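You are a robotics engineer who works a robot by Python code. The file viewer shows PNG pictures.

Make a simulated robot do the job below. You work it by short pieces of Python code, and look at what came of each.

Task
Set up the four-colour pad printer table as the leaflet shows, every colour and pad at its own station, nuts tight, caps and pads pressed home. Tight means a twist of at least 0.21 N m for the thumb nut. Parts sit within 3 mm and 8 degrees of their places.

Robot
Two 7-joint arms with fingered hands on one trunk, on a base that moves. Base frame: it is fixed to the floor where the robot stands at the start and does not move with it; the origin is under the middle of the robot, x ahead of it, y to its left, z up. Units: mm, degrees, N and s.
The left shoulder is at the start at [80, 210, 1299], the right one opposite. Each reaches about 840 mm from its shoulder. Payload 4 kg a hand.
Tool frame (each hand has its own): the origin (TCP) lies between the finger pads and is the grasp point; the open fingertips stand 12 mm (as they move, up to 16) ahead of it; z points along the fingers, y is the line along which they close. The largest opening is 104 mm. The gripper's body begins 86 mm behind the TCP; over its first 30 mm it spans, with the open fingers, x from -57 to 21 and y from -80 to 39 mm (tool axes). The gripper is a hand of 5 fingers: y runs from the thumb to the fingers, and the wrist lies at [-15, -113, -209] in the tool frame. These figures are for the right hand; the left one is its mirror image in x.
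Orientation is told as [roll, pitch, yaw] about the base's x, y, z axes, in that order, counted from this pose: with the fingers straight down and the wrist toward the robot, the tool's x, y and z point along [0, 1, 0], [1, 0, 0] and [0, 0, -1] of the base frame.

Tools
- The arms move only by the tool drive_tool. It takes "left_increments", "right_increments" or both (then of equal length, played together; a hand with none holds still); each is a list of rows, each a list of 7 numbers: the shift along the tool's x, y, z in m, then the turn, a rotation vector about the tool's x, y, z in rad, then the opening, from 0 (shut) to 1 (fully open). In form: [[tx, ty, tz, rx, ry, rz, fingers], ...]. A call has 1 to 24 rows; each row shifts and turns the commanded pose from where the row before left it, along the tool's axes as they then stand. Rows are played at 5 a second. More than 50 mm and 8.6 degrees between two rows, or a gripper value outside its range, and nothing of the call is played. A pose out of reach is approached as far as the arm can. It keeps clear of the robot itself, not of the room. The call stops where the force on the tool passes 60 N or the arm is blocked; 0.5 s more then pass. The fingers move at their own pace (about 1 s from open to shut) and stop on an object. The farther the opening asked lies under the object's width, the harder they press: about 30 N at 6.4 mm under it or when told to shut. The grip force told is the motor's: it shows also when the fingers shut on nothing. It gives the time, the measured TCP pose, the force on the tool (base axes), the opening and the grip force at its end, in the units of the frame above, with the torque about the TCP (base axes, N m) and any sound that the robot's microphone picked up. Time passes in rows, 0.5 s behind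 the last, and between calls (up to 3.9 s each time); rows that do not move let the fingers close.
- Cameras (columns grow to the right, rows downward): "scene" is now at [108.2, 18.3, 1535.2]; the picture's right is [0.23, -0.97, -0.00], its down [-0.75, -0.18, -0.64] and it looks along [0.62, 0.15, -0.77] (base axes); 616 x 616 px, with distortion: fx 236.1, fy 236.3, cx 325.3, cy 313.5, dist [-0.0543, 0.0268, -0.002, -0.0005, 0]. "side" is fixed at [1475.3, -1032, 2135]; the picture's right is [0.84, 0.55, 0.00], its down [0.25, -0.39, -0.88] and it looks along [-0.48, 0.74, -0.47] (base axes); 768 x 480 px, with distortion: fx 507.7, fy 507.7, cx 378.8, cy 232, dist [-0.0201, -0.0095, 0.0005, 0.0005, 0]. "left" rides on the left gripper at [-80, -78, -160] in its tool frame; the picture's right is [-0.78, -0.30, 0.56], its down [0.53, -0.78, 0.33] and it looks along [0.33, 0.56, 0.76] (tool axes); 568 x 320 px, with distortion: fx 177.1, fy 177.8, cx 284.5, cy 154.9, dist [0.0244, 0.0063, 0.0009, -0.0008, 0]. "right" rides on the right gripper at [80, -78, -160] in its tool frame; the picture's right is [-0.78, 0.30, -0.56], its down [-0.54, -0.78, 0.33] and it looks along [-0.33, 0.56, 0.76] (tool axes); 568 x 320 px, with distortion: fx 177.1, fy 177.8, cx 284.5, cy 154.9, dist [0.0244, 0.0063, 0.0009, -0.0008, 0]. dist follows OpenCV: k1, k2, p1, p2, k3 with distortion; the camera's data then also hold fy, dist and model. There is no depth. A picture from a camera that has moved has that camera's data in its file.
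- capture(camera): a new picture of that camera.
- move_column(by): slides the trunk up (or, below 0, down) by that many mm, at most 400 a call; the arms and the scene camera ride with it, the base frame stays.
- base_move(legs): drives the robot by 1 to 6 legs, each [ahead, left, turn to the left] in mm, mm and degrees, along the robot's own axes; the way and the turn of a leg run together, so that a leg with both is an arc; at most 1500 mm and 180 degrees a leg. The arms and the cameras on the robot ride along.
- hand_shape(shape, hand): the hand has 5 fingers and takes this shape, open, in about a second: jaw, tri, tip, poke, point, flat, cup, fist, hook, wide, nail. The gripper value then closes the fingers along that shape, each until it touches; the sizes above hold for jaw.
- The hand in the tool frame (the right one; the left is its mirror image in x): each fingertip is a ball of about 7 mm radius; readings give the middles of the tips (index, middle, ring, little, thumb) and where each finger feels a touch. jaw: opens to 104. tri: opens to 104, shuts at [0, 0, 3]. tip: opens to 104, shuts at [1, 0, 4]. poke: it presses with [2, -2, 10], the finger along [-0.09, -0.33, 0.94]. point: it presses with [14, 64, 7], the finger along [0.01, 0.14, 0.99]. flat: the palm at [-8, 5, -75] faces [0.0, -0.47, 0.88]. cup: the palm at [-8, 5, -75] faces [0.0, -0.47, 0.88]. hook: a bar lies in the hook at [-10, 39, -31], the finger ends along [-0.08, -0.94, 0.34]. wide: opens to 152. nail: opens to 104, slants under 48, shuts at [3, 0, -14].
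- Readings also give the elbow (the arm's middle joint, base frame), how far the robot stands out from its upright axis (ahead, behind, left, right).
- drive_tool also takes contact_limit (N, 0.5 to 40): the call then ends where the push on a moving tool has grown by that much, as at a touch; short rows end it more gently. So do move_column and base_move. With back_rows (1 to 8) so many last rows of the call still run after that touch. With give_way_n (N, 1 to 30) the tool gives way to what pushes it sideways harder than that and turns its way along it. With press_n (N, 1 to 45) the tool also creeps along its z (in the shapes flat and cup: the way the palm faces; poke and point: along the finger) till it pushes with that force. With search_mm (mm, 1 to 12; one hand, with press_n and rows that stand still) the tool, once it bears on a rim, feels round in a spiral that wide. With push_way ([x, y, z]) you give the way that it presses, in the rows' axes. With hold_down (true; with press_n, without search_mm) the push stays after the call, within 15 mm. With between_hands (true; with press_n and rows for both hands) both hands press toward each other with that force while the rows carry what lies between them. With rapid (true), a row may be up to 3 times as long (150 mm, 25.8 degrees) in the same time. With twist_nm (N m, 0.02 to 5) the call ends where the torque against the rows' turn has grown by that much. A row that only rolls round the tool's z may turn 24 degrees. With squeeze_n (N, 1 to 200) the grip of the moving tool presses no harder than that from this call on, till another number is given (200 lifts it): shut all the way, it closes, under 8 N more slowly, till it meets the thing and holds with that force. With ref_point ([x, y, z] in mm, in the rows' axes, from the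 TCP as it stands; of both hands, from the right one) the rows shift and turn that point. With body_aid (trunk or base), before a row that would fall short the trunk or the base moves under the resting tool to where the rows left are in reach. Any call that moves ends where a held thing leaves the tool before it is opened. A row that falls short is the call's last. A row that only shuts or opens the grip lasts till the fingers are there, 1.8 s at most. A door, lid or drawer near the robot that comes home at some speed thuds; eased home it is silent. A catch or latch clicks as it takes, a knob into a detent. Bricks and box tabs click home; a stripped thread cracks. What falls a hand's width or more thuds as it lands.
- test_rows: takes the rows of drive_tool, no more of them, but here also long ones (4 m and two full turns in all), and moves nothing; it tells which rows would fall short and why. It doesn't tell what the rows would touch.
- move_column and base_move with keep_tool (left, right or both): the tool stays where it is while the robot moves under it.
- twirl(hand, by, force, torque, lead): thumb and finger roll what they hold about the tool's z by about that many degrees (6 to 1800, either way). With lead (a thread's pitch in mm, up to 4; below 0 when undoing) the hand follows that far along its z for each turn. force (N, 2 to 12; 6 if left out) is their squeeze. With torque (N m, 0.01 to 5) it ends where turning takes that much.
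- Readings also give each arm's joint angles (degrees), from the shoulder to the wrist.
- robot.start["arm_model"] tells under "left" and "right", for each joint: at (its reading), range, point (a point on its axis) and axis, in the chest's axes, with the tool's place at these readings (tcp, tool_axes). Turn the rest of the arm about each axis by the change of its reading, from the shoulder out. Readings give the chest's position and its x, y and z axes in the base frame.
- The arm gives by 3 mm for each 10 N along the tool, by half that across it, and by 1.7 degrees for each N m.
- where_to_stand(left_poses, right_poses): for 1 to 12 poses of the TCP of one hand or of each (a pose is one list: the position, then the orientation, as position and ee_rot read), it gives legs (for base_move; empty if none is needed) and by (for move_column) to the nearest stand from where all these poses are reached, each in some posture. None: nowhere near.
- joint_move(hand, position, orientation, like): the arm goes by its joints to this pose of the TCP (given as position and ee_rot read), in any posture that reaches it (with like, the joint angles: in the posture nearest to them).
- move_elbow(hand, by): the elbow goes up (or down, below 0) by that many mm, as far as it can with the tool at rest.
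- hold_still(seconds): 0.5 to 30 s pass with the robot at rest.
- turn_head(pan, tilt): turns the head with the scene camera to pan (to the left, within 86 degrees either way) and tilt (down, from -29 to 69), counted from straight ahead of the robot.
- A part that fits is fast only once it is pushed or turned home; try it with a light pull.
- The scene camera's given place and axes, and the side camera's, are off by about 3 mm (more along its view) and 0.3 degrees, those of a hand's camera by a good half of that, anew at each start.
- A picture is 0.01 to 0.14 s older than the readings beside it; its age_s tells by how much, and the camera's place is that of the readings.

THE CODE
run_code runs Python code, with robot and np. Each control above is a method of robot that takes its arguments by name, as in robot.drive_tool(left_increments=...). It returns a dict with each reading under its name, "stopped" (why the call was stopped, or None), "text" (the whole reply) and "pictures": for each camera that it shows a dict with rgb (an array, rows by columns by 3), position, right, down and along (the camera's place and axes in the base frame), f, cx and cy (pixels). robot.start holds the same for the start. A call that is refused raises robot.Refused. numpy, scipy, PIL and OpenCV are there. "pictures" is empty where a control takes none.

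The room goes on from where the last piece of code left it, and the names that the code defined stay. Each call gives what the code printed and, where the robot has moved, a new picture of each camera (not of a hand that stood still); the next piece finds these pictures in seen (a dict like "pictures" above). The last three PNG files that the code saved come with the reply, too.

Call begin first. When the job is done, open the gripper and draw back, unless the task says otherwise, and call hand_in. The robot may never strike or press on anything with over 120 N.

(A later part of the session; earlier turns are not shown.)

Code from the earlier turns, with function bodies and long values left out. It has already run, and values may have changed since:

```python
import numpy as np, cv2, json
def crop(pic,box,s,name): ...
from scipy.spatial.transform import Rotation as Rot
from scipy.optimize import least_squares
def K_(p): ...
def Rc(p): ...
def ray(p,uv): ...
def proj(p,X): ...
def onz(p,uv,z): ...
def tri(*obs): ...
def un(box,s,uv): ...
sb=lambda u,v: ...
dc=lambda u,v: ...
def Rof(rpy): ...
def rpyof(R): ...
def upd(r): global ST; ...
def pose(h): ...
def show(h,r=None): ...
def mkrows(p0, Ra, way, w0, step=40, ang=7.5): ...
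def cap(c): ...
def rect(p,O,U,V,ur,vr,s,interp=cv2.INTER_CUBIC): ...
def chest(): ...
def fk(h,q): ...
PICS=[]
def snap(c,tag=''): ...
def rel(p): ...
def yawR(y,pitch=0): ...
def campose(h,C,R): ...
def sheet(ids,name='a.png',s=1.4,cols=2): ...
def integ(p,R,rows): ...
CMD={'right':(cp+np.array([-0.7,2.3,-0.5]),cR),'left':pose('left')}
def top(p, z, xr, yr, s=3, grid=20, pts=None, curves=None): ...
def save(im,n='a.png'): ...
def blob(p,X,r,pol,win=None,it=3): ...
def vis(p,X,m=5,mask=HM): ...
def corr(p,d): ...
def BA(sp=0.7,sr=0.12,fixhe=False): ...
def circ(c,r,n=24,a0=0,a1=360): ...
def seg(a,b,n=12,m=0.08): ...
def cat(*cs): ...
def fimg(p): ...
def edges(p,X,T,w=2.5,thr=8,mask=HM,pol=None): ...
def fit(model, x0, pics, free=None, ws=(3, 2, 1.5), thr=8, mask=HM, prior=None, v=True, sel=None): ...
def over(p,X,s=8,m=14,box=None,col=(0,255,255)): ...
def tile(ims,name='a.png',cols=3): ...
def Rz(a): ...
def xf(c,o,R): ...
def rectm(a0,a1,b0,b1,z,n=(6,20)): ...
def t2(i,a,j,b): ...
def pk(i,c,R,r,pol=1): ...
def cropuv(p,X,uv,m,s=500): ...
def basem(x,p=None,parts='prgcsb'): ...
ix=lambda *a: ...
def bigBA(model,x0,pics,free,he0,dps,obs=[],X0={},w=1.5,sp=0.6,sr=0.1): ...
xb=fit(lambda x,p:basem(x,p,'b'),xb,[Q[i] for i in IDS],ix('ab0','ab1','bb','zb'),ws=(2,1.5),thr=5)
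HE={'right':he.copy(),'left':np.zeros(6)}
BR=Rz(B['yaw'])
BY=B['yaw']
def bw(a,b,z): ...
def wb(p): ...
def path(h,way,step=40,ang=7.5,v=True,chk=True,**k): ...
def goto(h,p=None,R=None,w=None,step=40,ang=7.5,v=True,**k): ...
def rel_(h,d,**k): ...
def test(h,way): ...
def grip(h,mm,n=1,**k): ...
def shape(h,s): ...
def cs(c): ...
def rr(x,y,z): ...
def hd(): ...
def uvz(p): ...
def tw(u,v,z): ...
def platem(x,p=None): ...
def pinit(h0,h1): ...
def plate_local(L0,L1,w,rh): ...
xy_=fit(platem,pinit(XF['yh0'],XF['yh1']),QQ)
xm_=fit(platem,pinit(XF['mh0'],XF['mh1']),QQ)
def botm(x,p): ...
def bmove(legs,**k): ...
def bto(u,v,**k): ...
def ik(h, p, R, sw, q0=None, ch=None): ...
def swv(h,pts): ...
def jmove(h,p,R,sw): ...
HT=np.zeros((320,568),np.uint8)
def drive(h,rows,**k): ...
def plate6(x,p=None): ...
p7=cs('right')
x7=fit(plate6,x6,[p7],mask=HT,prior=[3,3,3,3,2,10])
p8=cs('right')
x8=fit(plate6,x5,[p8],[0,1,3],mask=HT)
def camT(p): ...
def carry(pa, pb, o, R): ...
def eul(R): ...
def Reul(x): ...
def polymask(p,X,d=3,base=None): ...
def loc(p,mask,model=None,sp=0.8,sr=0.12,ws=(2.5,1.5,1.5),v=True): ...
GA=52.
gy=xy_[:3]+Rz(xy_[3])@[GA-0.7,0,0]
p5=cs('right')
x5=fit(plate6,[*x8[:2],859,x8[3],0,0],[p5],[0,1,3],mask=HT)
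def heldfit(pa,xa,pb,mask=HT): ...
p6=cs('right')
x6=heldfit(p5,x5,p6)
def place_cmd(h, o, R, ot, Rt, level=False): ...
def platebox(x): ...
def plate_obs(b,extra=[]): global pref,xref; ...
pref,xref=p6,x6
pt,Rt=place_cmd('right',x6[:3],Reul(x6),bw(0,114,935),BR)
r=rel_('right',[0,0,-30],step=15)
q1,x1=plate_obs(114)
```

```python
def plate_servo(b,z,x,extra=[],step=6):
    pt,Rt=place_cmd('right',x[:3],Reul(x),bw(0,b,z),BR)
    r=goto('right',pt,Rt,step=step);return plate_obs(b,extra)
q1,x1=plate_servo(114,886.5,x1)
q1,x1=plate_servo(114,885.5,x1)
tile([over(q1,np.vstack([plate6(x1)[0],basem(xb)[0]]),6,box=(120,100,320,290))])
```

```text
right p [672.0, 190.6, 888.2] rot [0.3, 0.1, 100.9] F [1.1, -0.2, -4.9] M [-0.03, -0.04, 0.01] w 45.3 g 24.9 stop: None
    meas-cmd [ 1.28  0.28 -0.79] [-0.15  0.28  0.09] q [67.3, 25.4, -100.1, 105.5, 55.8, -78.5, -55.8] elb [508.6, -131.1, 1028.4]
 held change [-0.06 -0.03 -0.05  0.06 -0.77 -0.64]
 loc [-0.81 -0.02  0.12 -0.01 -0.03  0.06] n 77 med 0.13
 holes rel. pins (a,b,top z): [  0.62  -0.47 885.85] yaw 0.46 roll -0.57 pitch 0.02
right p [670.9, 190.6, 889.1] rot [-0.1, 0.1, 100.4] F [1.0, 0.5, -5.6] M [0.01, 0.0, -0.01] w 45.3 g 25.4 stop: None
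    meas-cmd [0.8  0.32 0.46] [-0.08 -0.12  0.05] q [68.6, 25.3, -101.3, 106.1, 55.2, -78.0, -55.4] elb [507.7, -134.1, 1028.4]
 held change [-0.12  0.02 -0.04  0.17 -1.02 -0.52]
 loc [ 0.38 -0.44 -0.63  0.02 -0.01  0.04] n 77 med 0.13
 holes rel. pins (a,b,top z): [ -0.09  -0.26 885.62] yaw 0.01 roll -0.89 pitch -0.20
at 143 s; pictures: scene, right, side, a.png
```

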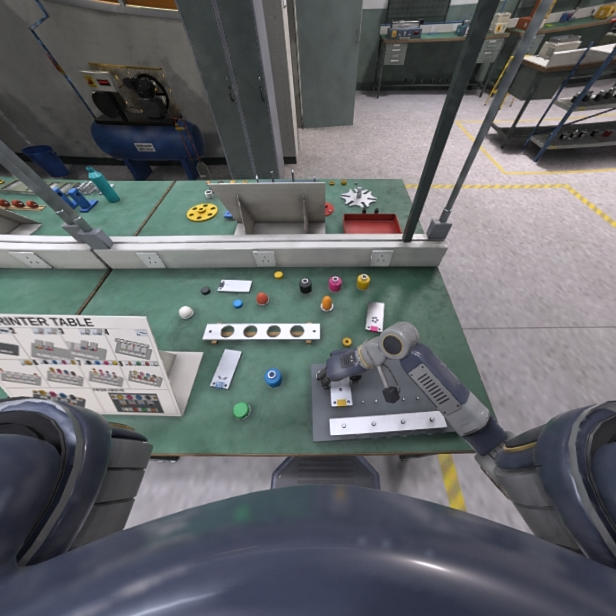

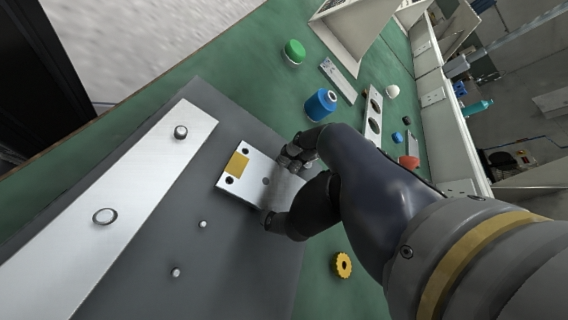

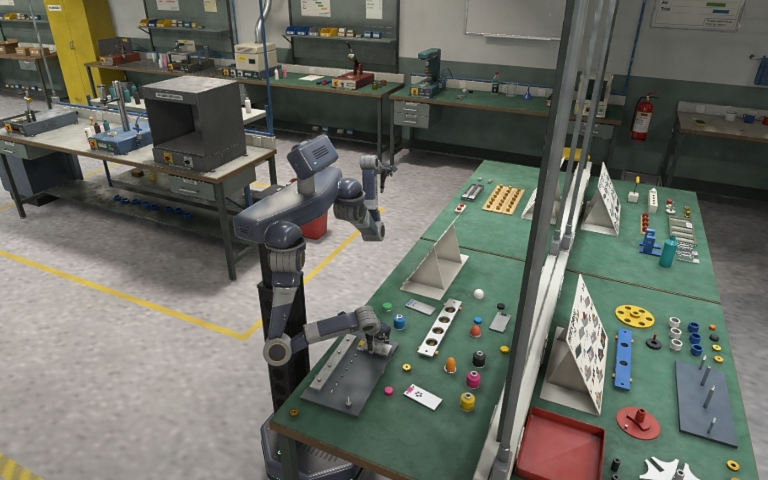

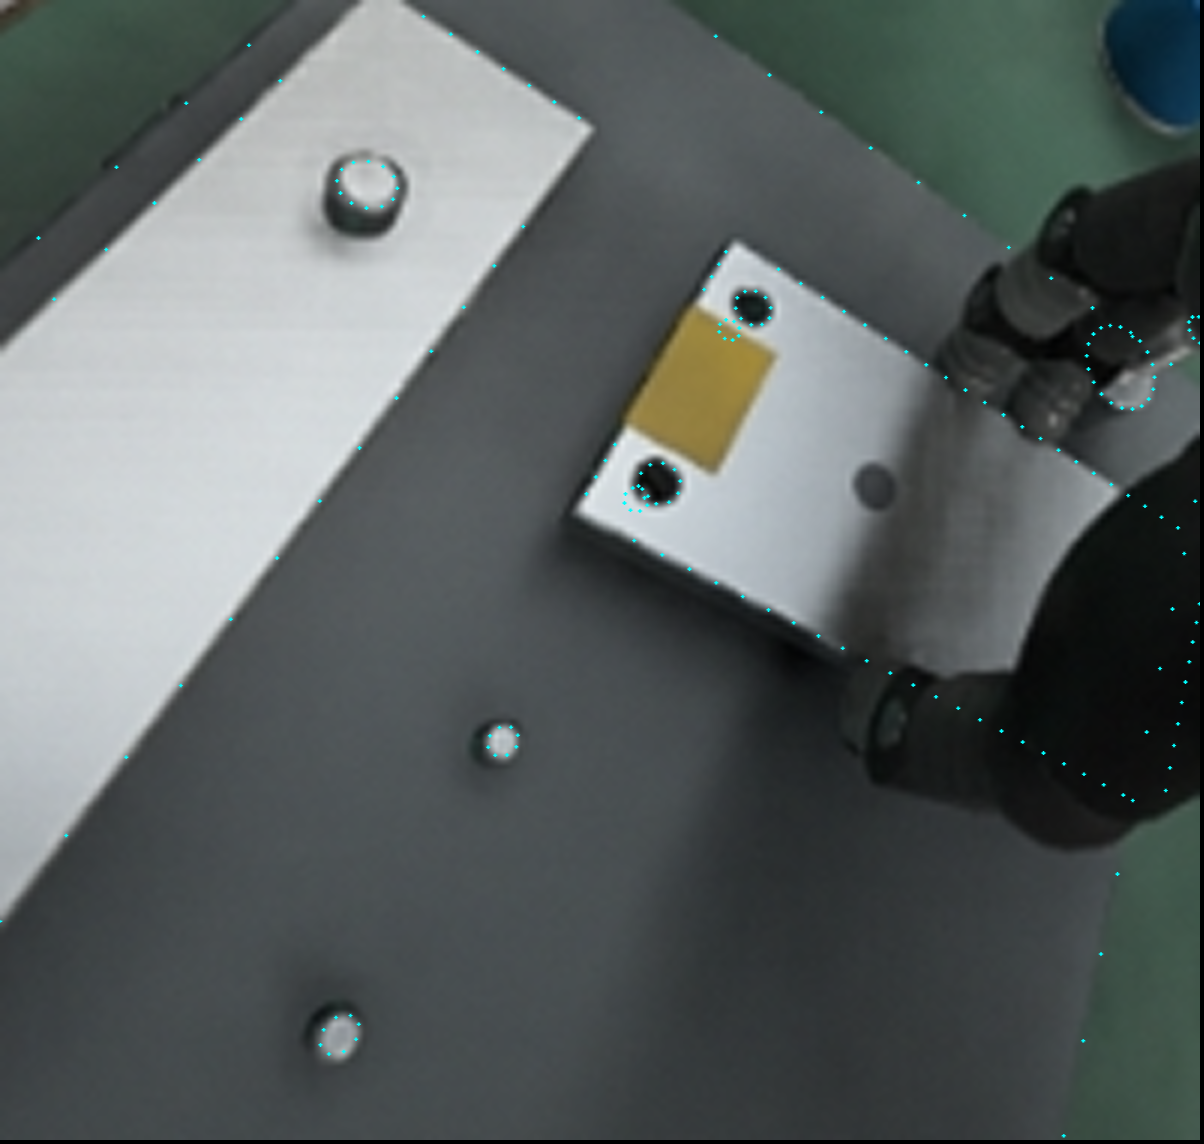

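```python
r=rel_('right',[0,0,-6],step=1,contact_limit=4)
q1,x1=plate_obs(114)
tile([over(q1,np.vstack([plate6(x1)[0],basem(xb)[0]]),6,box=(180,120,320,250))])
```

```text
right p [672.6, 191.3, 881.6] rot [0.0, 0.1, 100.4] F [1.0, -0.3, -4.1] M [0.01, 0.05, -0.06] w 44.5 g 25.2 stop: stopped in row 6 (right hand): the force on the tool changed by as much as was asked; the commanded pose now lies on the row's line, as far along as the tool got
    meas-cmd [ 2.5   1.02 -1.04] [-0.1  -0.02  0.05] q [69.1, 25.2, -102.1, 105.2, 55.1, -77.2, -56.1] elb [505.3, -133.2, 1027.9]
 held change [-0.18 -0.06 -0.04 -0.07 -0.64  2.4 ]
 loc [ 0.24  0.2  -0.87  0.01  0.01  0.07] n 77 med 0.17
 holes rel. pins (a,b,top z): [  0.17  -0.11 882.96] yaw -0.21 roll -0.45 pitch 2.66
at 147 s; pictures: scene, right, side, a.png
```

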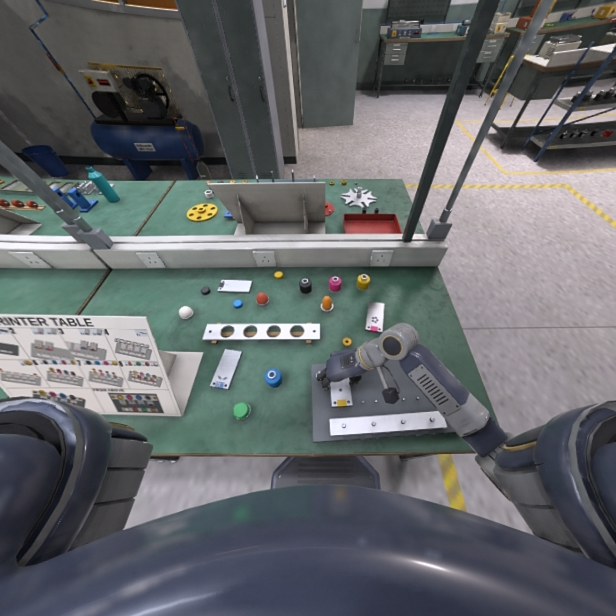

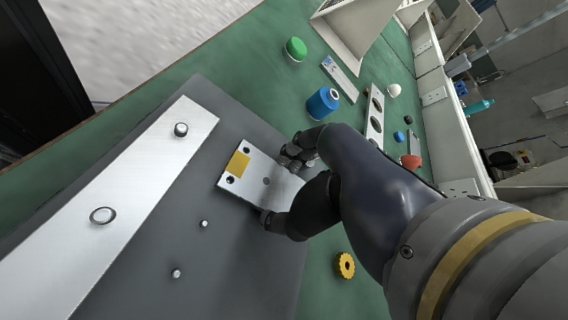

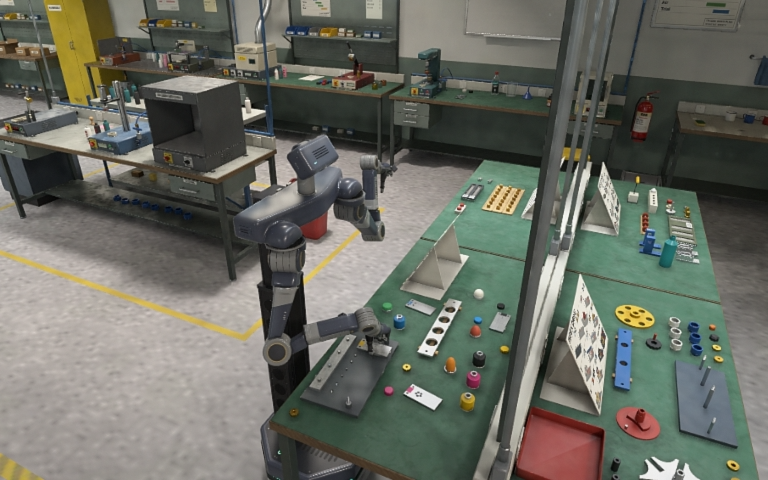

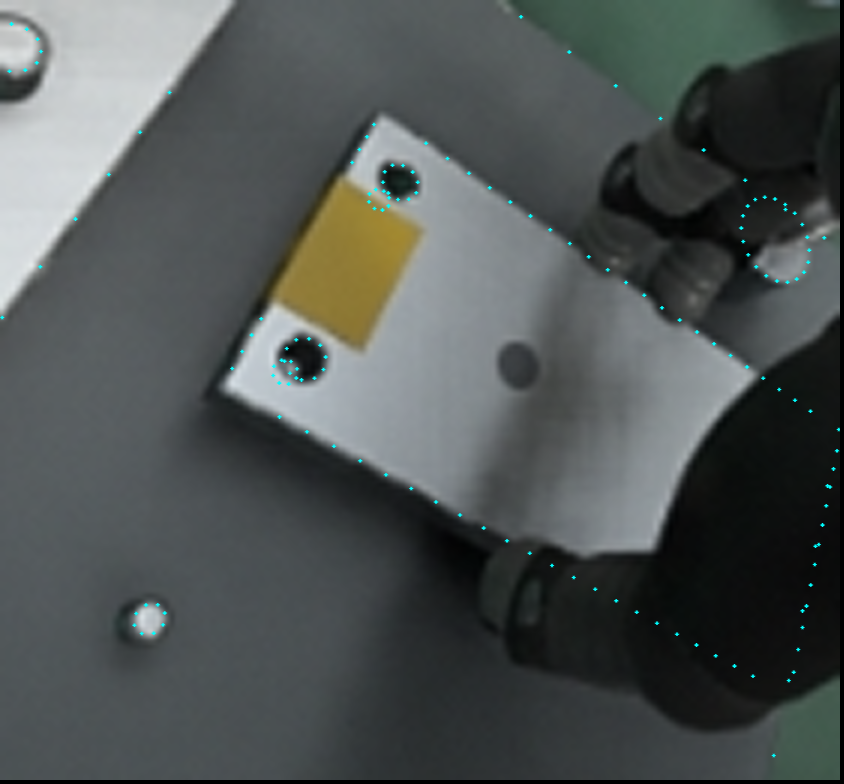

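```python
c0=CMD['right'][0].copy()
for da,db in [(0.3,0.5),(0.3,1.0),(0.9,0.6),(-0.3,0.6),(-0.4,0),(0.8,0),(0.3,-0.6)]:
    r=goto('right',c0+BR@[da,db,0],v=False);print((da,db),r['right_force'])
    q1,x1=plate_obs(114)
    if x1[5]<1.2: break
tile([over(q1,np.vstack([plate6(x1)[0],basem(xb)[0]]),6,box=(180,120,320,250))])
```

```text
(0.3, 0.5) [2.6, -0.1, -4.3]
 held change [ 0.03  0.08 -0.03  0.03 -0.94  2.71]
 loc [ 0.2  -0.15  0.44 -0.09  0.04  0.11] n 77 med 0.16
 holes rel. pins (a,b,top z): [  0.14  -0.5  883.49] yaw 0.03 roll -0.86 pitch 2.97
(0.3, 1.0) [2.8, -0.1, -4.5]
 held change [ 0.16 -0.15 -0.03 -0.03 -0.96  2.75]
 loc [ 0.22 -0.05  0.41 -0.05  0.05  0.12] n 76 med 0.14
 holes rel. pins (a,b,top z): [  0.13  -0.47 883.63] yaw -0.07 roll -0.88 pitch 3.00
(0.9, 0.6) [1.2, 0.0, -5.2]
 held change [ 0.16 -0.17 -0.06 -0.06 -0.88 -0.01]
 loc [ 0.2   0.    0.4  -0.05  0.05  0.13] n 78 med 0.15
 holes rel. pins (a,b,top z): [ -0.31  -0.52 881.09] yaw -0.06 roll -0.72 pitch 0.27
at 152 s; pictures: scene, side, a.png
```

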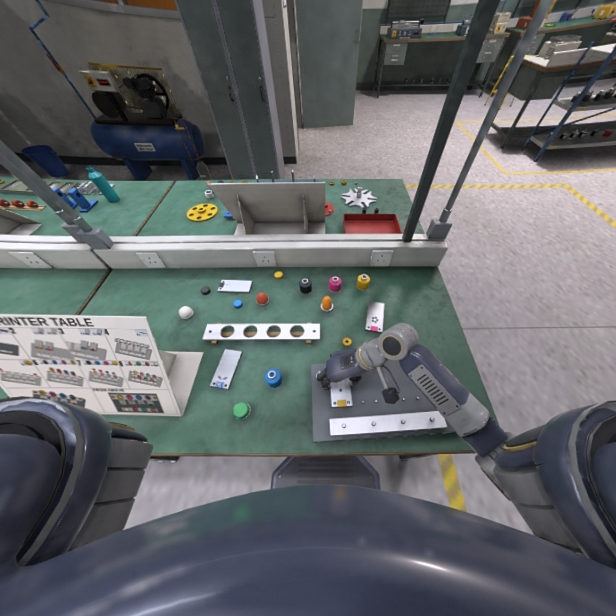

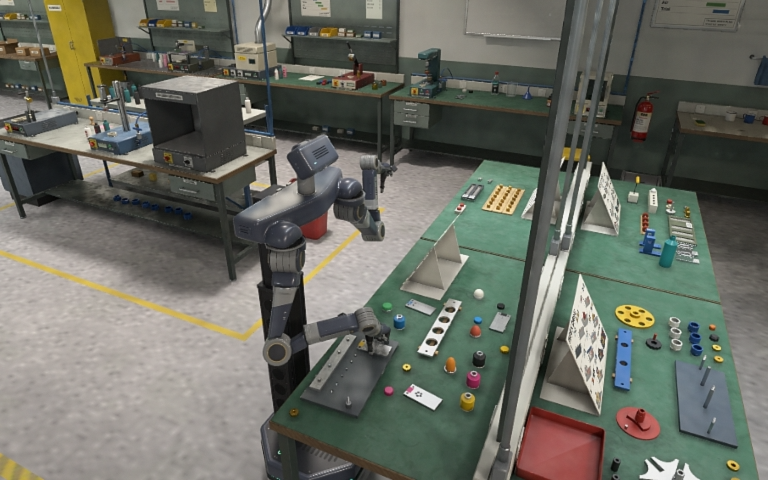

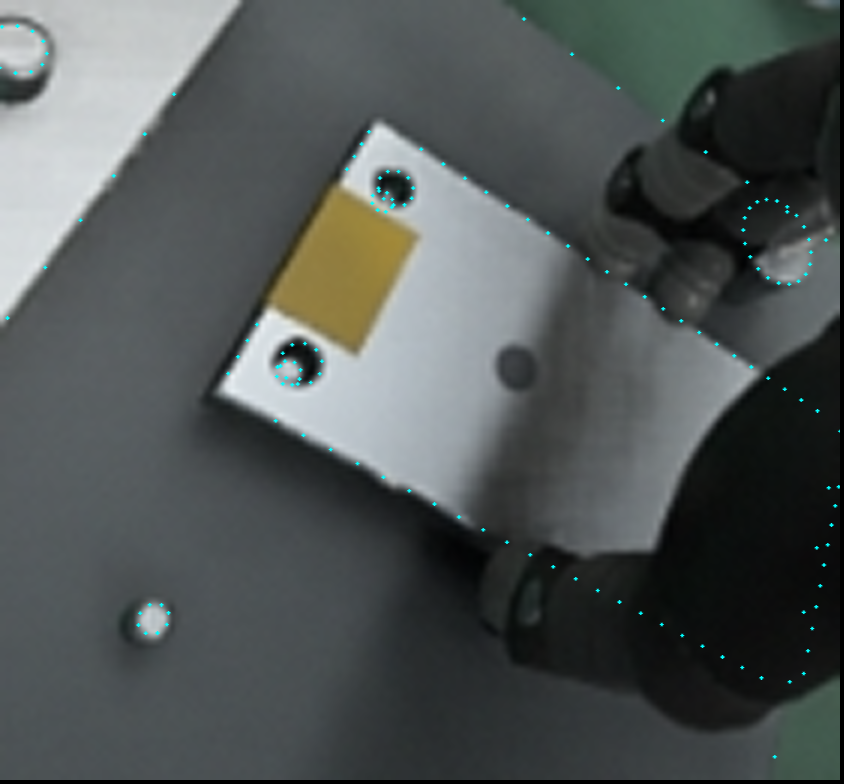

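```python
r=rel_('right',BR@[0.4,0,-7],step=1,contact_limit=7)
q1,x1=plate_obs(114);print(r['right_touch'])
tile([over(q1,np.vstack([plate6(x1)[0],basem(xb)[0]]),6,box=(180,120,320,250))])
```

```text
right p [670.8, 192.1, 878.7] rot [-0.2, 0.1, 100.5] F [2.2, -1.1, -0.3] M [-0.05, 0.0, 0.01] w 44.3 g 25.4 stop: None
    meas-cmd [-0.47  0.99  3.06] [-0.06 -0.21  0.15] q [69.5, 25.1, -102.8, 104.7, 54.9, -76.6, -56.6] elb [500.9, -136.5, 1028.3]
 held change [ 0.3  -0.06 -0.08  0.29 -0.47  0.12]
 loc [ 1.14 -0.66 -0.27  0.01  0.03  0.07] n 77 med 0.17
 holes rel. pins (a,b,top z): [  0.11  -0.09 876.93] yaw 0.21 roll -0.30 pitch 0.24
[[8.4, 28.0, 4.2], [-8.7, 28.5, 4.8], None, None, [-0.3, -28.2, 2.2]]
at 156 s; pictures: scene, right, side, a.png
```

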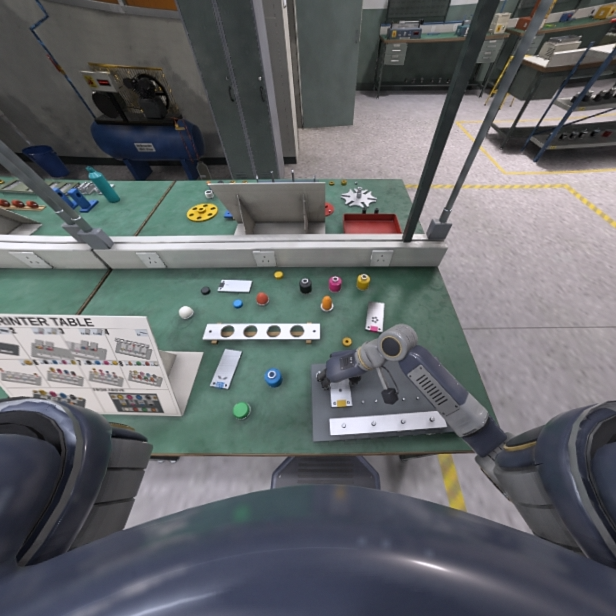

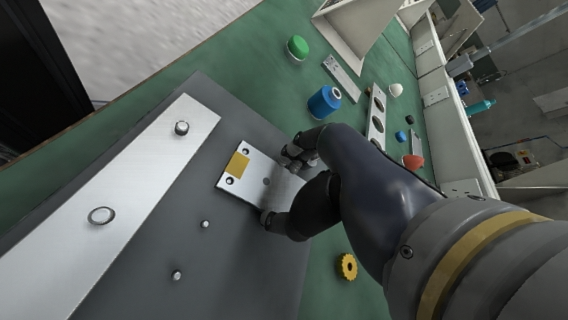

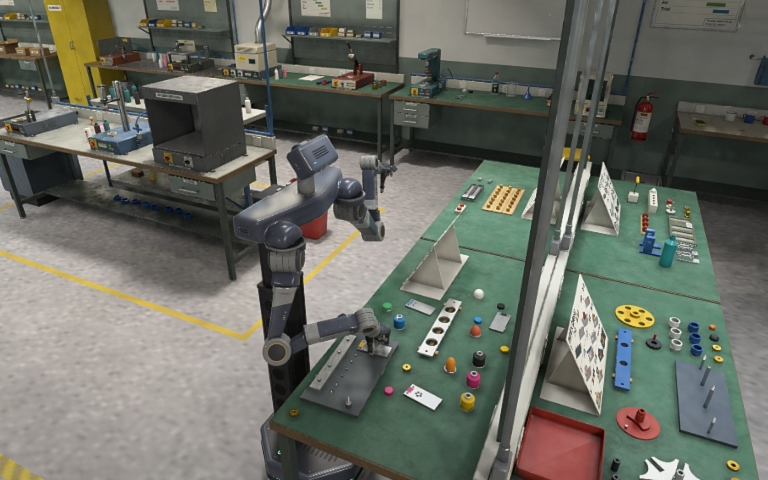

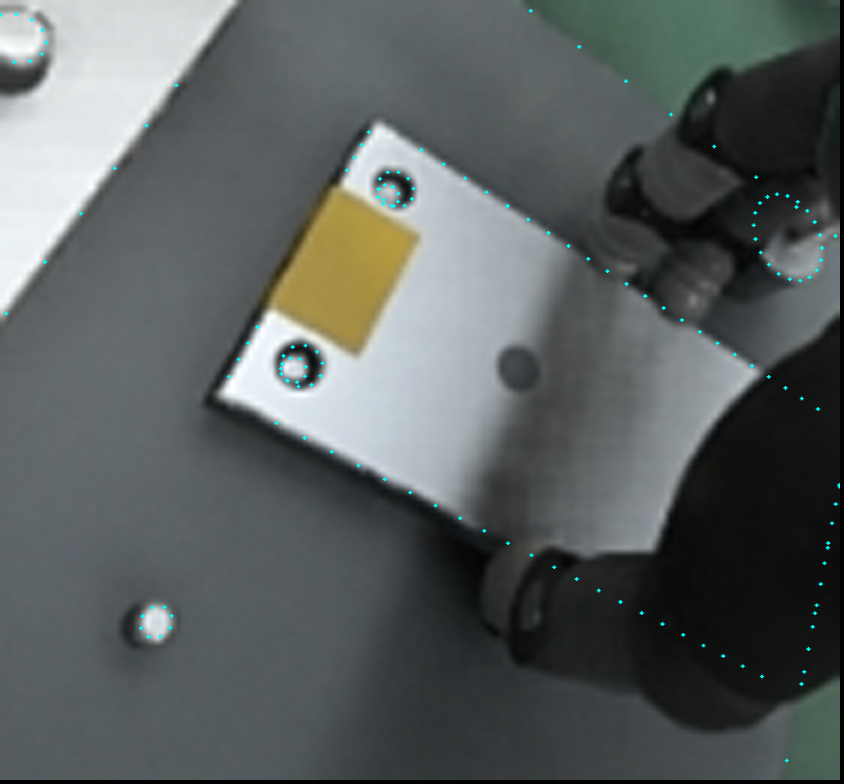

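```python
r=grip('right',63,4);print(r['right_force'],r['right_width'])
r=rel_('right',[0,0,70],step=10,contact_limit=6)
def seated(b,extra=[]):
    p=cs('right');x=np.r_[bw(0,b,876),BY,0,0];m=polymask(p,platebox(x),2,HT)
    for e in extra: m=polymask(p,e,2,m)
    q=loc(p,m);x=fit(plate6,x,[q],[0,1,3],mask=HT,v=False);x2=fit(plate6,x,[q],mask=HT,v=False,prior=[3,3,3,3,3,3])
    print('seated',wb(x[:3])-[0,b,0],x[3]-BY,'| free',wb(x2[:3])-[0,b,0],x2[3:]-[BY,0,0]);return q,x
r=goto('right',bw(60,70,960),step=25)
q2,xs=seated(114)
gm=xm_[:3]+Rz(xm_[3])@[GA-0.5,0,0]
r=goto('right',[gm[0],gm[1],950],yawR(xm_[3]+90),w=68/104)
r=goto('right',[gm[0],gm[1],900])
p1=cs('right');x1=fit(plate6,[*xm_[:2],859,xm_[3],0,0],[p1],[0,1,3],mask=HT)
tile([over(q2,np.vstack([plate6(xs)[0]]),600,m=30),over(p1,plate6(x1)[0],600,m=30)])
```

```text
[0.4, 0.9, 0.7] 64.7
right p [671.4, 190.9, 946.6] rot [-0.1, 0.1, 100.4] F [-0.1, -0.4, 0.7] M [-0.01, -0.03, -0.01] w 64.7 g 0.2 stop: None
    meas-cmd [ 0.13 -0.21  0.96] [-0.08 -0.12  0.05] q [59.1, 28.8, -89.7, 113.1, 58.6, -85.4, -47.1] elb [534.2, -136.4, 1037.4]
right p [686.3, 148.6, 960.7] rot [-0.2, 0.0, 100.4] F [0.2, 0.7, -0.3] M [-0.01, -0.04, 0.01] w 64.6 g 0.0 stop: None
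    meas-cmd [-1.48 -0.68  0.7 ] [ 0.04 -0.2   0.05] q [65.3, 32.0, -86.8, 114.0, 65.3, -89.8, -51.9] elb [525.7, -156.4, 1045.5]
 loc [ 0.67  0.63 -0.19 -0.04  0.08  0.03] n 121 med 0.14
seated [  0.01   0.34 876.  ] -0.29082699324343864 | free [  0.24   0.58 875.47] [-0.    0.74  0.63]
right p [930.2, 93.3, 951.8] rot [0.1, -0.2, 86.7] F [0.0, -1.1, -0.5] M [-0.03, 0.0, -0.02] w 67.7 g 0.1 stop: None
    meas-cmd [0.53 0.2  1.8 ] [0.21 0.09 0.3 ] q [36.3, 55.8, -60.7, 61.1, 80.5, -79.6, -67.4] elb [663.4, -141.3, 1124.5]
right p [931.3, 93.2, 901.4] rot [0.1, -0.2, 86.7] F [0.0, 0.1, 0.1] M [0.03, -0.02, 0.01] w 67.6 g 0.1 stop: None
    meas-cmd [1.63 0.1  1.4 ] [0.21 0.09 0.3 ] q [34.8, 51.9, -60.9, 55.6, 78.9, -75.4, -73.3] elb [654.1, -132.3, 1108.2]
 fit [878.34  96.3  859.    -3.48   0.     0.  ] sd [0.09 0.09 0.12] n [59] med px 0.05
at 169 s; pictures: scene, right, side, a.png
```

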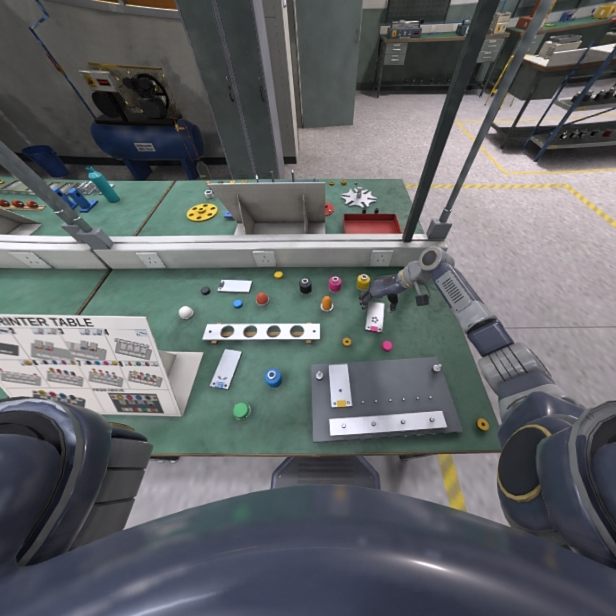

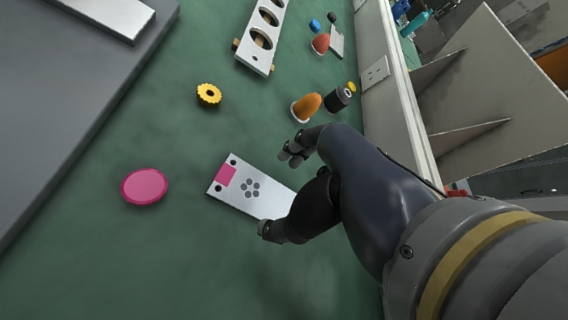

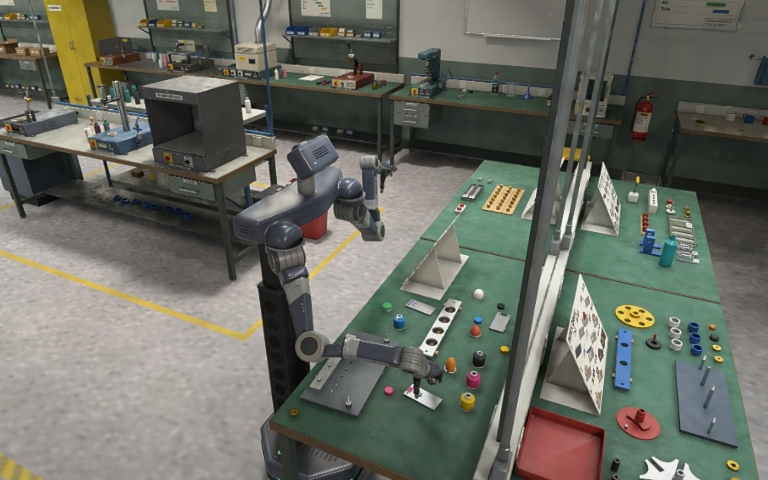

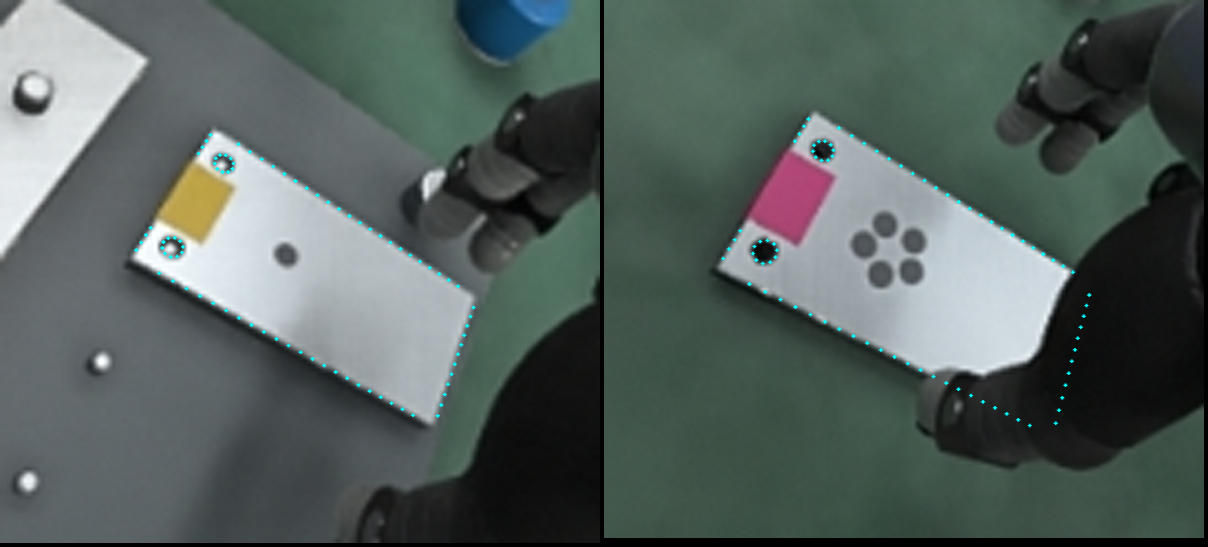

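```python
def calcTC(h):
    ps=[corr(p,HE[h]) for p in PICS if p['cam']==h]
    t=np.array([rel(p)[0] for p in ps]);R=Rot.from_matrix([rel(p)[1] for p in ps]).mean().as_matrix();print(len(ps),t.mean(0),t.std(0));return t.mean(0),R
TC={'right':calcTC('right')}
def toolof(p):
    t,R=TC[p['cam']];Rt=Rc(p).T@R;return p['position']-Rt@t,Rt
def intool(p,X): t,R=toolof(p);return (np.array(X)-t)@R
print('yellow holes in tool',intool(pref,xref[:3]))
def aim(h,p,target,yaw=None):
    # command that brings the TCP (as the picture p has it) to target, heading yaw
    t,R=toolof(p);cp,cR=CMD[h]
    Rn=cR if yaw is None else Rz(yaw-rpyof(R)[2])@cR
    return cp+(np.array(target)-t),Rn
def pick_plate(p,x,ga=52.0):
    global pref,xref
    g=x[:3]+Rz(x[3])@[ga,0,0]
    pt,Rt=aim('right',p,[g[0],g[1],874],x[3]+90);goto('right',pt,Rt,w=68/104,step=12)
    p=cs('right');x=fit(plate6,x,[p],[0,1,3],mask=HT);g=x[:3]+Rz(x[3])@[ga,0,0];print('in tool',intool(p,x[:3]))
    pt,Rt=aim('right',p,[g[0],g[1],867],x[3]+90);goto('right',pt,Rt,v=False)
    r=rel_('right',[0,0,-10],step=1.2,contact_limit=2.5)
    if not r['stopped']: raise Exception('no touch')
    rel_('right',[0,0,0.5],v=False)
    grip('right',58,2);r=grip('right',0,4,squeeze_n=25);print(r['right_width'],r['right_grip_force'],r['right_force'],r.get('right_touch'))
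    p5=cs('right');x5=fit(plate6,x,[p5],[0,1,3],mask=HT);print('in tool',intool(p5,x5[:3]),toolof(p5)[0])
    r=rel_('right',[0,0,15],step=3);print(r.get('right_touch'))
    p6=cs('right');x6=heldfit(p5,x5,p6);print(x6);pref,xref=p6,x6
    tile([over(p,plate6(x)[0],600,box=(210,130,340,250)) for p,x in((p5,x5),(p6,x6))])
pick_plate(p1,x1)
```

```text
44 [  80.01  -78.15 -162.13] [0.87 0.78 0.8 ]
yellow holes in tool [51.75 -0.68  2.23]
right p [930.5, 92.9, 873.5] rot [0.1, -0.2, 86.7] F [-0.2, -0.3, -0.8] M [-0.02, -0.02, 0.02] w 67.6 g 0.1 stop: None
    meas-cmd [0.6  0.4  1.11] [0.21 0.09 0.36] q [33.4, 50.2, -60.5, 51.5, 78.6, -73.0, -77.1] elb [651.8, -126.2, 1100.8]
 fit [878.15  96.19 859.    -3.42   0.     0.  ] sd [0.11 0.11 0.16] n [50] med px 0.15
in tool [51.81 -0.33 14.89]
right p [929.3, 92.2, 861.4] rot [0.0, -0.2, 86.7] F [0.6, -0.2, 1.5] M [0.03, -0.04, 0.01] w 67.6 g 0.1 stop: stopped in row 7 (right hand): the force on the tool changed by as much as was asked; the commanded pose now lies on the row's line, as far along as the tool got
    meas-cmd [-0.78  0.03 -0.  ] [ 0.2  -0.01  0.41] q [33.1, 50.0, -61.6, 49.5, 79.8, -71.5, -78.8] elb [653.9, -124.2, 1099.1]
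45.8 24.8 [0.6, 1.9, -1.3] [[7.8, 27.7, 4.6], [-7.9, 27.9, 3.8], None, None, [-0.2, -27.5, 2.9]]
 fit [879.95  95.48 859.    -3.79   0.     0.  ] sd [0.09 0.13 0.23] n [45] med px 0.20
in tool [51.28 -0.31  2.68] [931.14  92.37 861.58]
right p [929.7, 90.5, 878.7] rot [0.1, 0.0, 86.1] F [-0.7, 1.8, -6.0] M [0.04, 0.03, 0.04] w 45.3 g 24.9 stop: None
    meas-cmd [-0.38 -1.67  1.8 ] [ 0.01  0.1  -0.19] q [34.4, 50.5, -61.5, 52.9, 78.9, -73.1, -75.7] elb [652.7, -128.7, 1099.7]
[[7.9, 27.6, 3.7], [-7.7, 27.2, 4.3], None, None, [0.0, -28.7, 2.9]]
 held change [-0.37 -0.49 -0.03 -0.09  0.03  1.34]
[878.99  94.75 876.09  -4.05  -0.05   1.34]
at 181 s; pictures: scene, right, side, a.png
```

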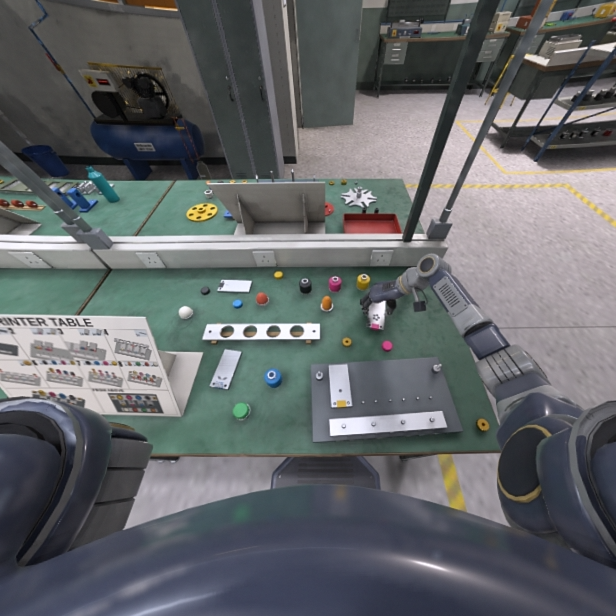

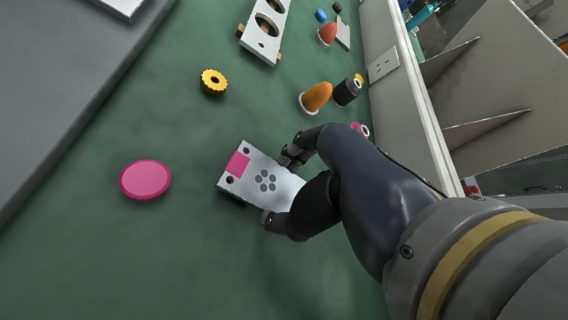

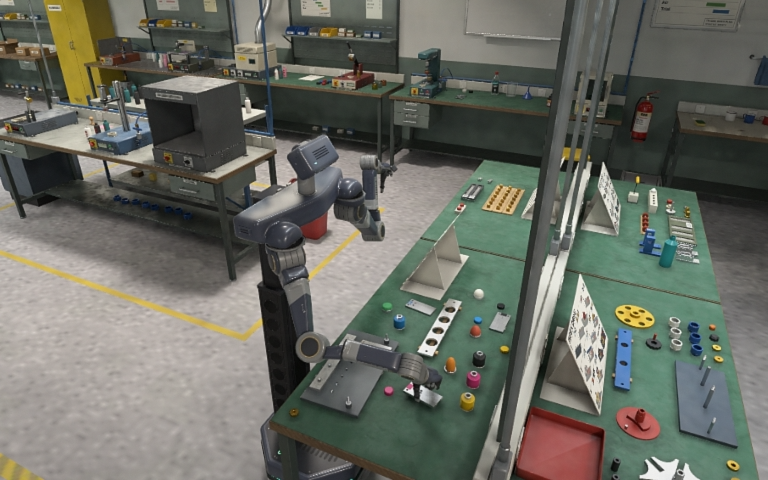

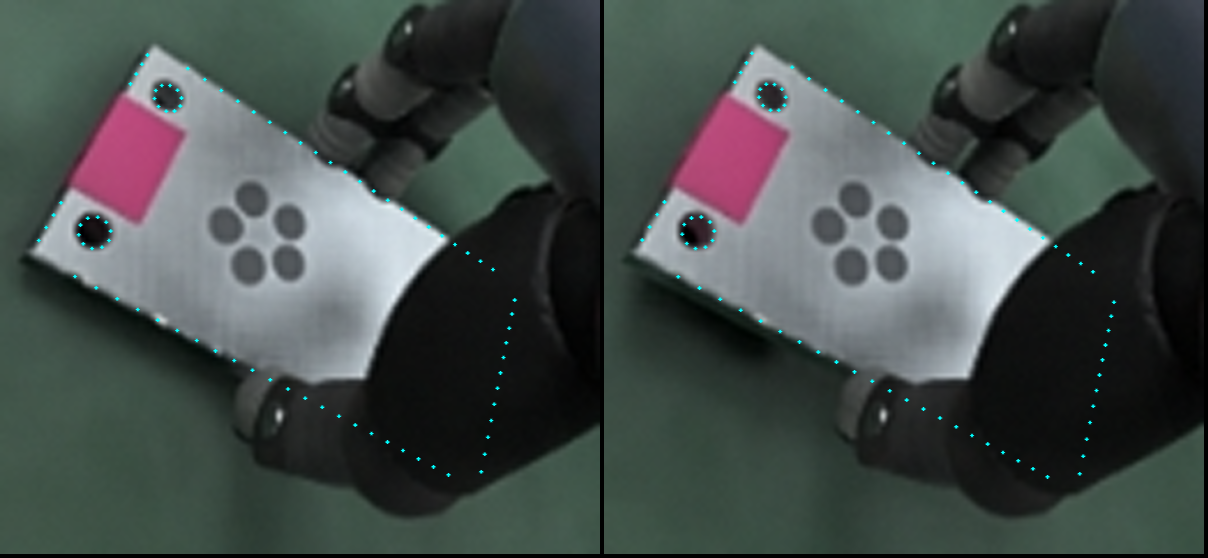

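```python
def seatbox(b): return platebox(np.r_[bw(0,b,876),BY,0,0])
def showp(q,x): tile([over(q,np.vstack([plate6(x)[0],basem(xb)[0]]),6,box=(150,110,320,270))])
def plate_down(b,extra):
    q,x=plate_obs(b,extra)
    q,x=plate_servo(b,887,x,extra)
    q,x=plate_servo(b,885.5,x,extra)
    if np.linalg.norm((wb(x[:3])-[0,b,0])[:2])>0.4: q,x=plate_servo(b,885.5,x,extra)
    p0=x[5]
    r=rel_('right',BR@[0.4,0,-5.5],step=1,contact_limit=5)
    q,x=plate_obs(b,extra)
    if x[2]>881.8:
        c0=CMD['right'][0].copy()
        for da,db in [(0.6,0),(0.6,0.6),(0,0.6),(0.9,-0.5),(-0.6,0),(-0.3,-0.6),(1.3,0.3),(0,0)]:
            r=goto('right',c0+BR@[da,db,0],v=False);print((da,db),r['right_force'])
            q,x=plate_obs(b,extra)
            if x[2]<881.8: break
    showp(q,x);return q,x
EX=[seatbox(114)]
pt,Rt=place_cmd('right',xref[:3],Reul(xref),bw(0,38,935),BR)
r=rel_('right',[0,0,60],step=15)
r=goto('right',pt,Rt,step=25)
r=rel_('right',[0,0,-36],step=15)
q1,x1=plate_down(38,EX)
```

```text
right p [929.8, 92.3, 938.4] rot [0.1, 0.0, 86.1] F [0.2, 0.8, -4.7] M [0.01, -0.01, 0.0] w 45.3 g 24.8 stop: None
    meas-cmd [-0.28  0.13  1.5 ] [ 0.01  0.1  -0.19] q [36.1, 54.0, -59.8, 60.5, 78.6, -78.9, -68.4] elb [659.5, -137.7, 1114.5]
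right p [683.0, 116.6, 936.4] rot [-0.2, 0.1, 101.3] F [-0.2, -0.5, -5.1] M [-0.02, 0.0, -0.01] w 44.3 g 25.3 stop: None
    meas-cmd [-1.84 -0.61  0.58] [-0.06 -0.22  0.23] q [78.4, 24.7, -90.5, 112.3, 61.4, -95.6, -64.3] elb [482.5, -131.9, 1029.3]
right p [684.6, 117.4, 899.5] rot [-0.1, -0.1, 101.2] F [-0.1, -0.6, -4.4] M [0.0, -0.02, 0.02] w 44.5 g 24.9 stop: None
    meas-cmd [-0.24  0.19 -0.32] [ 0.12 -0.08  0.13] q [85.0, 22.8, -98.4, 107.7, 58.5, -91.2, -69.8] elb [467.0, -130.2, 1023.4]
 held change [-0.26 -0.1  -0.09 -1.07 -0.3  -1.25]
 loc [-1.12  0.24 -0.53 -0.1  -0.09  0.05] n 125 med 0.09
 holes rel. pins (a,b,top z): [ -0.78   1.43 897.02] yaw -0.75 roll -0.52 pitch -0.07
right p [685.5, 115.9, 890.9] rot [0.1, 0.2, 101.7] F [-0.7, 0.1, -5.1] M [0.0, -0.02, -0.01] w 44.3 g 25.5 stop: None
    meas-cmd [-0.25 -0.72  1.11] [-0.22  0.06 -0.12] q [85.3, 22.8, -99.3, 106.1, 58.4, -90.3, -71.4] elb [466.6, -129.9, 1024.4]
 held change [ 0.04  0.02 -0.08 -0.35 -0.45 -0.88]
 loc [ 0.88  0.76  0.06 -0.06  0.02 -0.01] n 125 med 0.12
 holes rel. pins (a,b,top z): [  0.03  -1.23 888.29] yaw 0.51 roll -0.73 pitch 0.45
right p [685.2, 117.9, 887.4] rot [0.1, 0.2, 101.4] F [0.9, -0.2, -5.3] M [0.0, -0.01, 0.03] w 44.3 g 24.7 stop: None
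    meas-cmd [-0.39  0.53  0.39] [-0.22  0.06  0.09] q [85.9, 22.6, -100.1, 105.7, 58.0, -89.6, -71.3] elb [464.8, -131.5, 1022.8]
 held change [ 0.06  0.02 -0.09 -0.31 -0.47 -0.9 ]
 loc [-0.53 -0.45 -0.21 -0.06  0.02 -0.02] n 127 med 0.11
 holes rel. pins (a,b,top z): [  0.41   0.04 885.22] yaw 0.05 roll -0.81 pitch 0.40
right p [685.1, 117.8, 887.7] rot [0.1, 0.2, 101.3] F [-0.2, -0.5, -5.0] M [0.02, -0.03, 0.0] w 44.4 g 24.7 stop: None
    meas-cmd [-0.1   0.6   0.42] [-0.22  0.06  0.05] q [85.9, 22.6, -100.1, 105.8, 58.0, -89.6, -71.3] elb [464.8, -131.5, 1022.8]
 held change [ 0.78  0.28 -0.04  1.18 -0.79 -0.92]
 loc [-0.57 -0.41 -0.23 -0.05  0.03 -0.01] n 127 med 0.13
 holes rel. pins (a,b,top z): [  1.1   -1.25 885.37] yaw 1.55 roll -1.09 pitch 0.40
right p [685.7, 117.0, 883.1] rot [0.2, 0.2, 101.3] F [0.0, 0.4, -4.5] M [-0.02, -0.02, 0.02] w 44.4 g 25.3 stop: None
    meas-cmd [ 0.1  -0.28  1.32] [-0.24  0.16  0.05] q [86.3, 22.5, -100.7, 105.1, 57.8, -89.0, -71.9] elb [461.1, -129.0, 1024.8]
 held change [-0.47 -0.32 -0.06 -0.21 -0.66 -0.25]
 loc [-0.39  0.39  0.45 -0.13 -0.03  0.05] n 127 med 0.13
 holes rel. pins (a,b,top z): [  0.16  -0.37 881.4 ] yaw 0.16 roll -0.99 pitch 1.16
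at 194 s; pictures: scene, right, side, a.png
```

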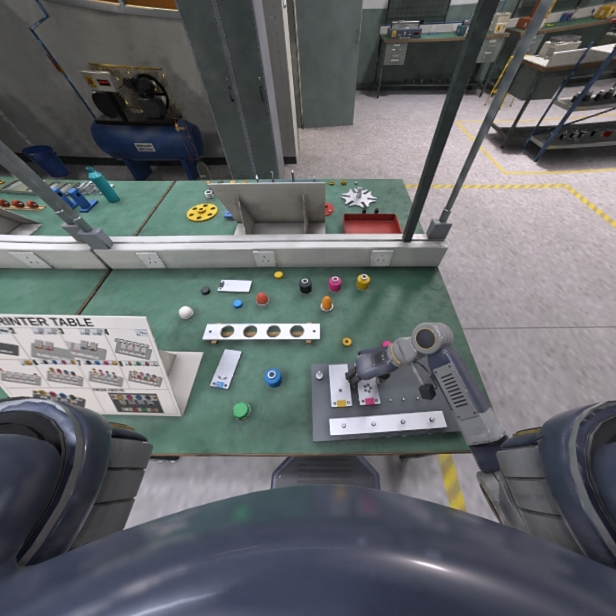

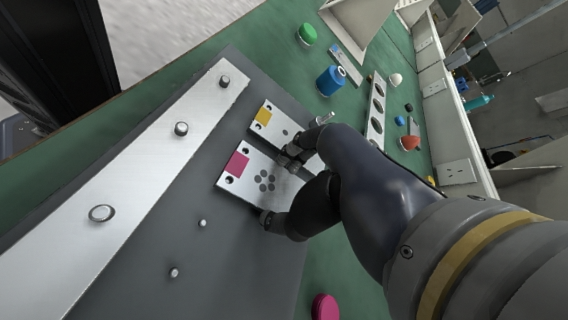

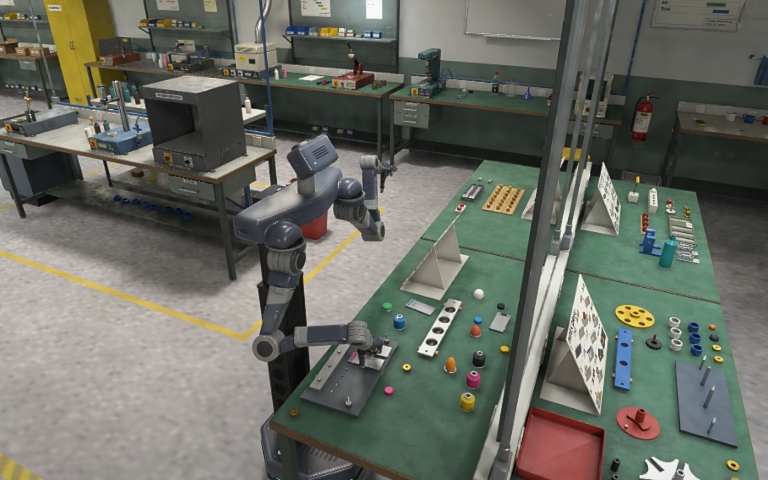

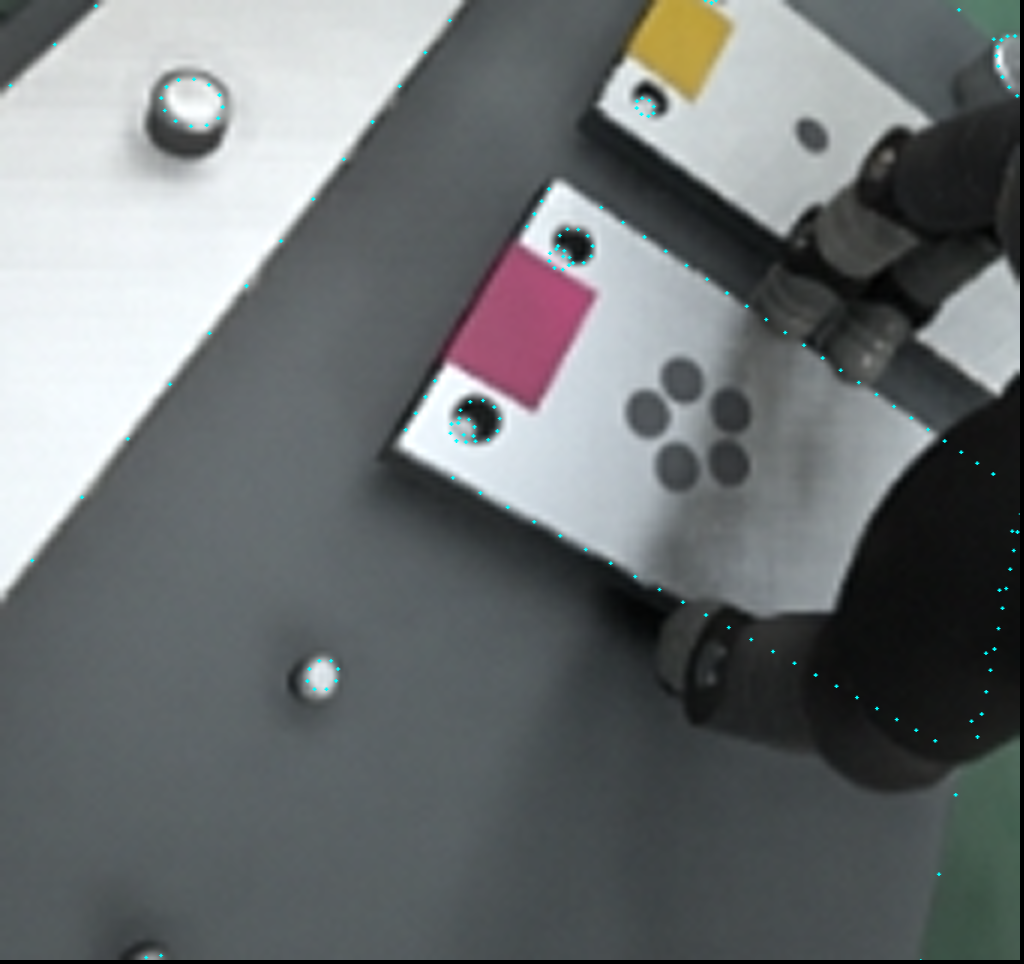

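```python
def plate_finish(b,extra):
    r=rel_('right',BR@[0.2,0,-7.5],step=1,contact_limit=7)
    q,x=plate_obs(b,extra);showp(q,x)
    if x[2]<877.6 and abs(x[5])<1.5:
        r=grip('right',62,4);print(r['right_force'],r['right_width'])
        r=rel_('right',[0,0,75],step=10,contact_limit=6)
        r=goto('right',bw(60,b-40,965),step=25)
        q2,xs=seated(b,extra)
        save(over(q2,plate6(xs)[0],700,m=40),'b.png')
    else: print('NOT SEATED')
plate_finish(38,EX)
```

```text
right p [684.8, 116.4, 879.0] rot [0.2, -0.1, 101.2] F [0.0, 0.2, -3.6] M [0.09, 0.04, -0.01] w 44.1 g 24.9 stop: stopped in row 8 (right hand): the force on the tool changed by as much as was asked; the commanded pose now lies on the row's line, as far along as the tool got
    meas-cmd [-0.87 -0.89 -0.02] [ 0.06  0.22 -0.05] q [87.2, 22.5, -101.6, 104.5, 58.0, -88.4, -72.5] elb [462.0, -130.7, 1020.7]
 held change [-0.02 -0.21 -0.05  0.27 -0.62 -1.  ]
 loc [ 0.1  -0.5   0.69 -0.13  0.03  0.07] n 126 med 0.15
 holes rel. pins (a,b,top z): [  0.02  -0.72 877.09] yaw 0.61 roll -0.66 pitch 0.39
[0.8, -5.1, 1.4] 63.0
right p [684.7, 118.1, 953.9] rot [0.1, 0.0, 101.2] F [-0.5, 0.6, -0.7] M [0.01, 0.0, -0.01] w 62.3 g 0.0 stop: None
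    meas-cmd [-0.97  0.81 -0.12] [-0.02  0.1  -0.05] q [73.6, 26.8, -85.7, 113.7, 64.0, -97.2, -60.7] elb [497.9, -141.1, 1032.2]
right p [701.3, 76.6, 965.6] rot [0.1, -0.1, 101.2] F [-0.6, -0.5, 0.1] M [-0.01, 0.0, -0.03] w 62.3 g 0.1 stop: None
    meas-cmd [ 0.11 -1.94  0.6 ] [ 0.08  0.12 -0.05] q [75.0, 31.0, -79.9, 111.5, 70.1, -100.5, -64.8] elb [500.2, -155.9, 1038.9]
 loc [-0.32 -0.21  0.05 -0.04  0.04  0.  ] n 172 med 0.14
seated [ -0.38  -0.11 876.  ] 0.5311727026903661 | free [  0.16  -0.18 876.17] [0.92 0.74 0.85]
at 206 s; pictures: scene, right, side, a.png, b.png
```

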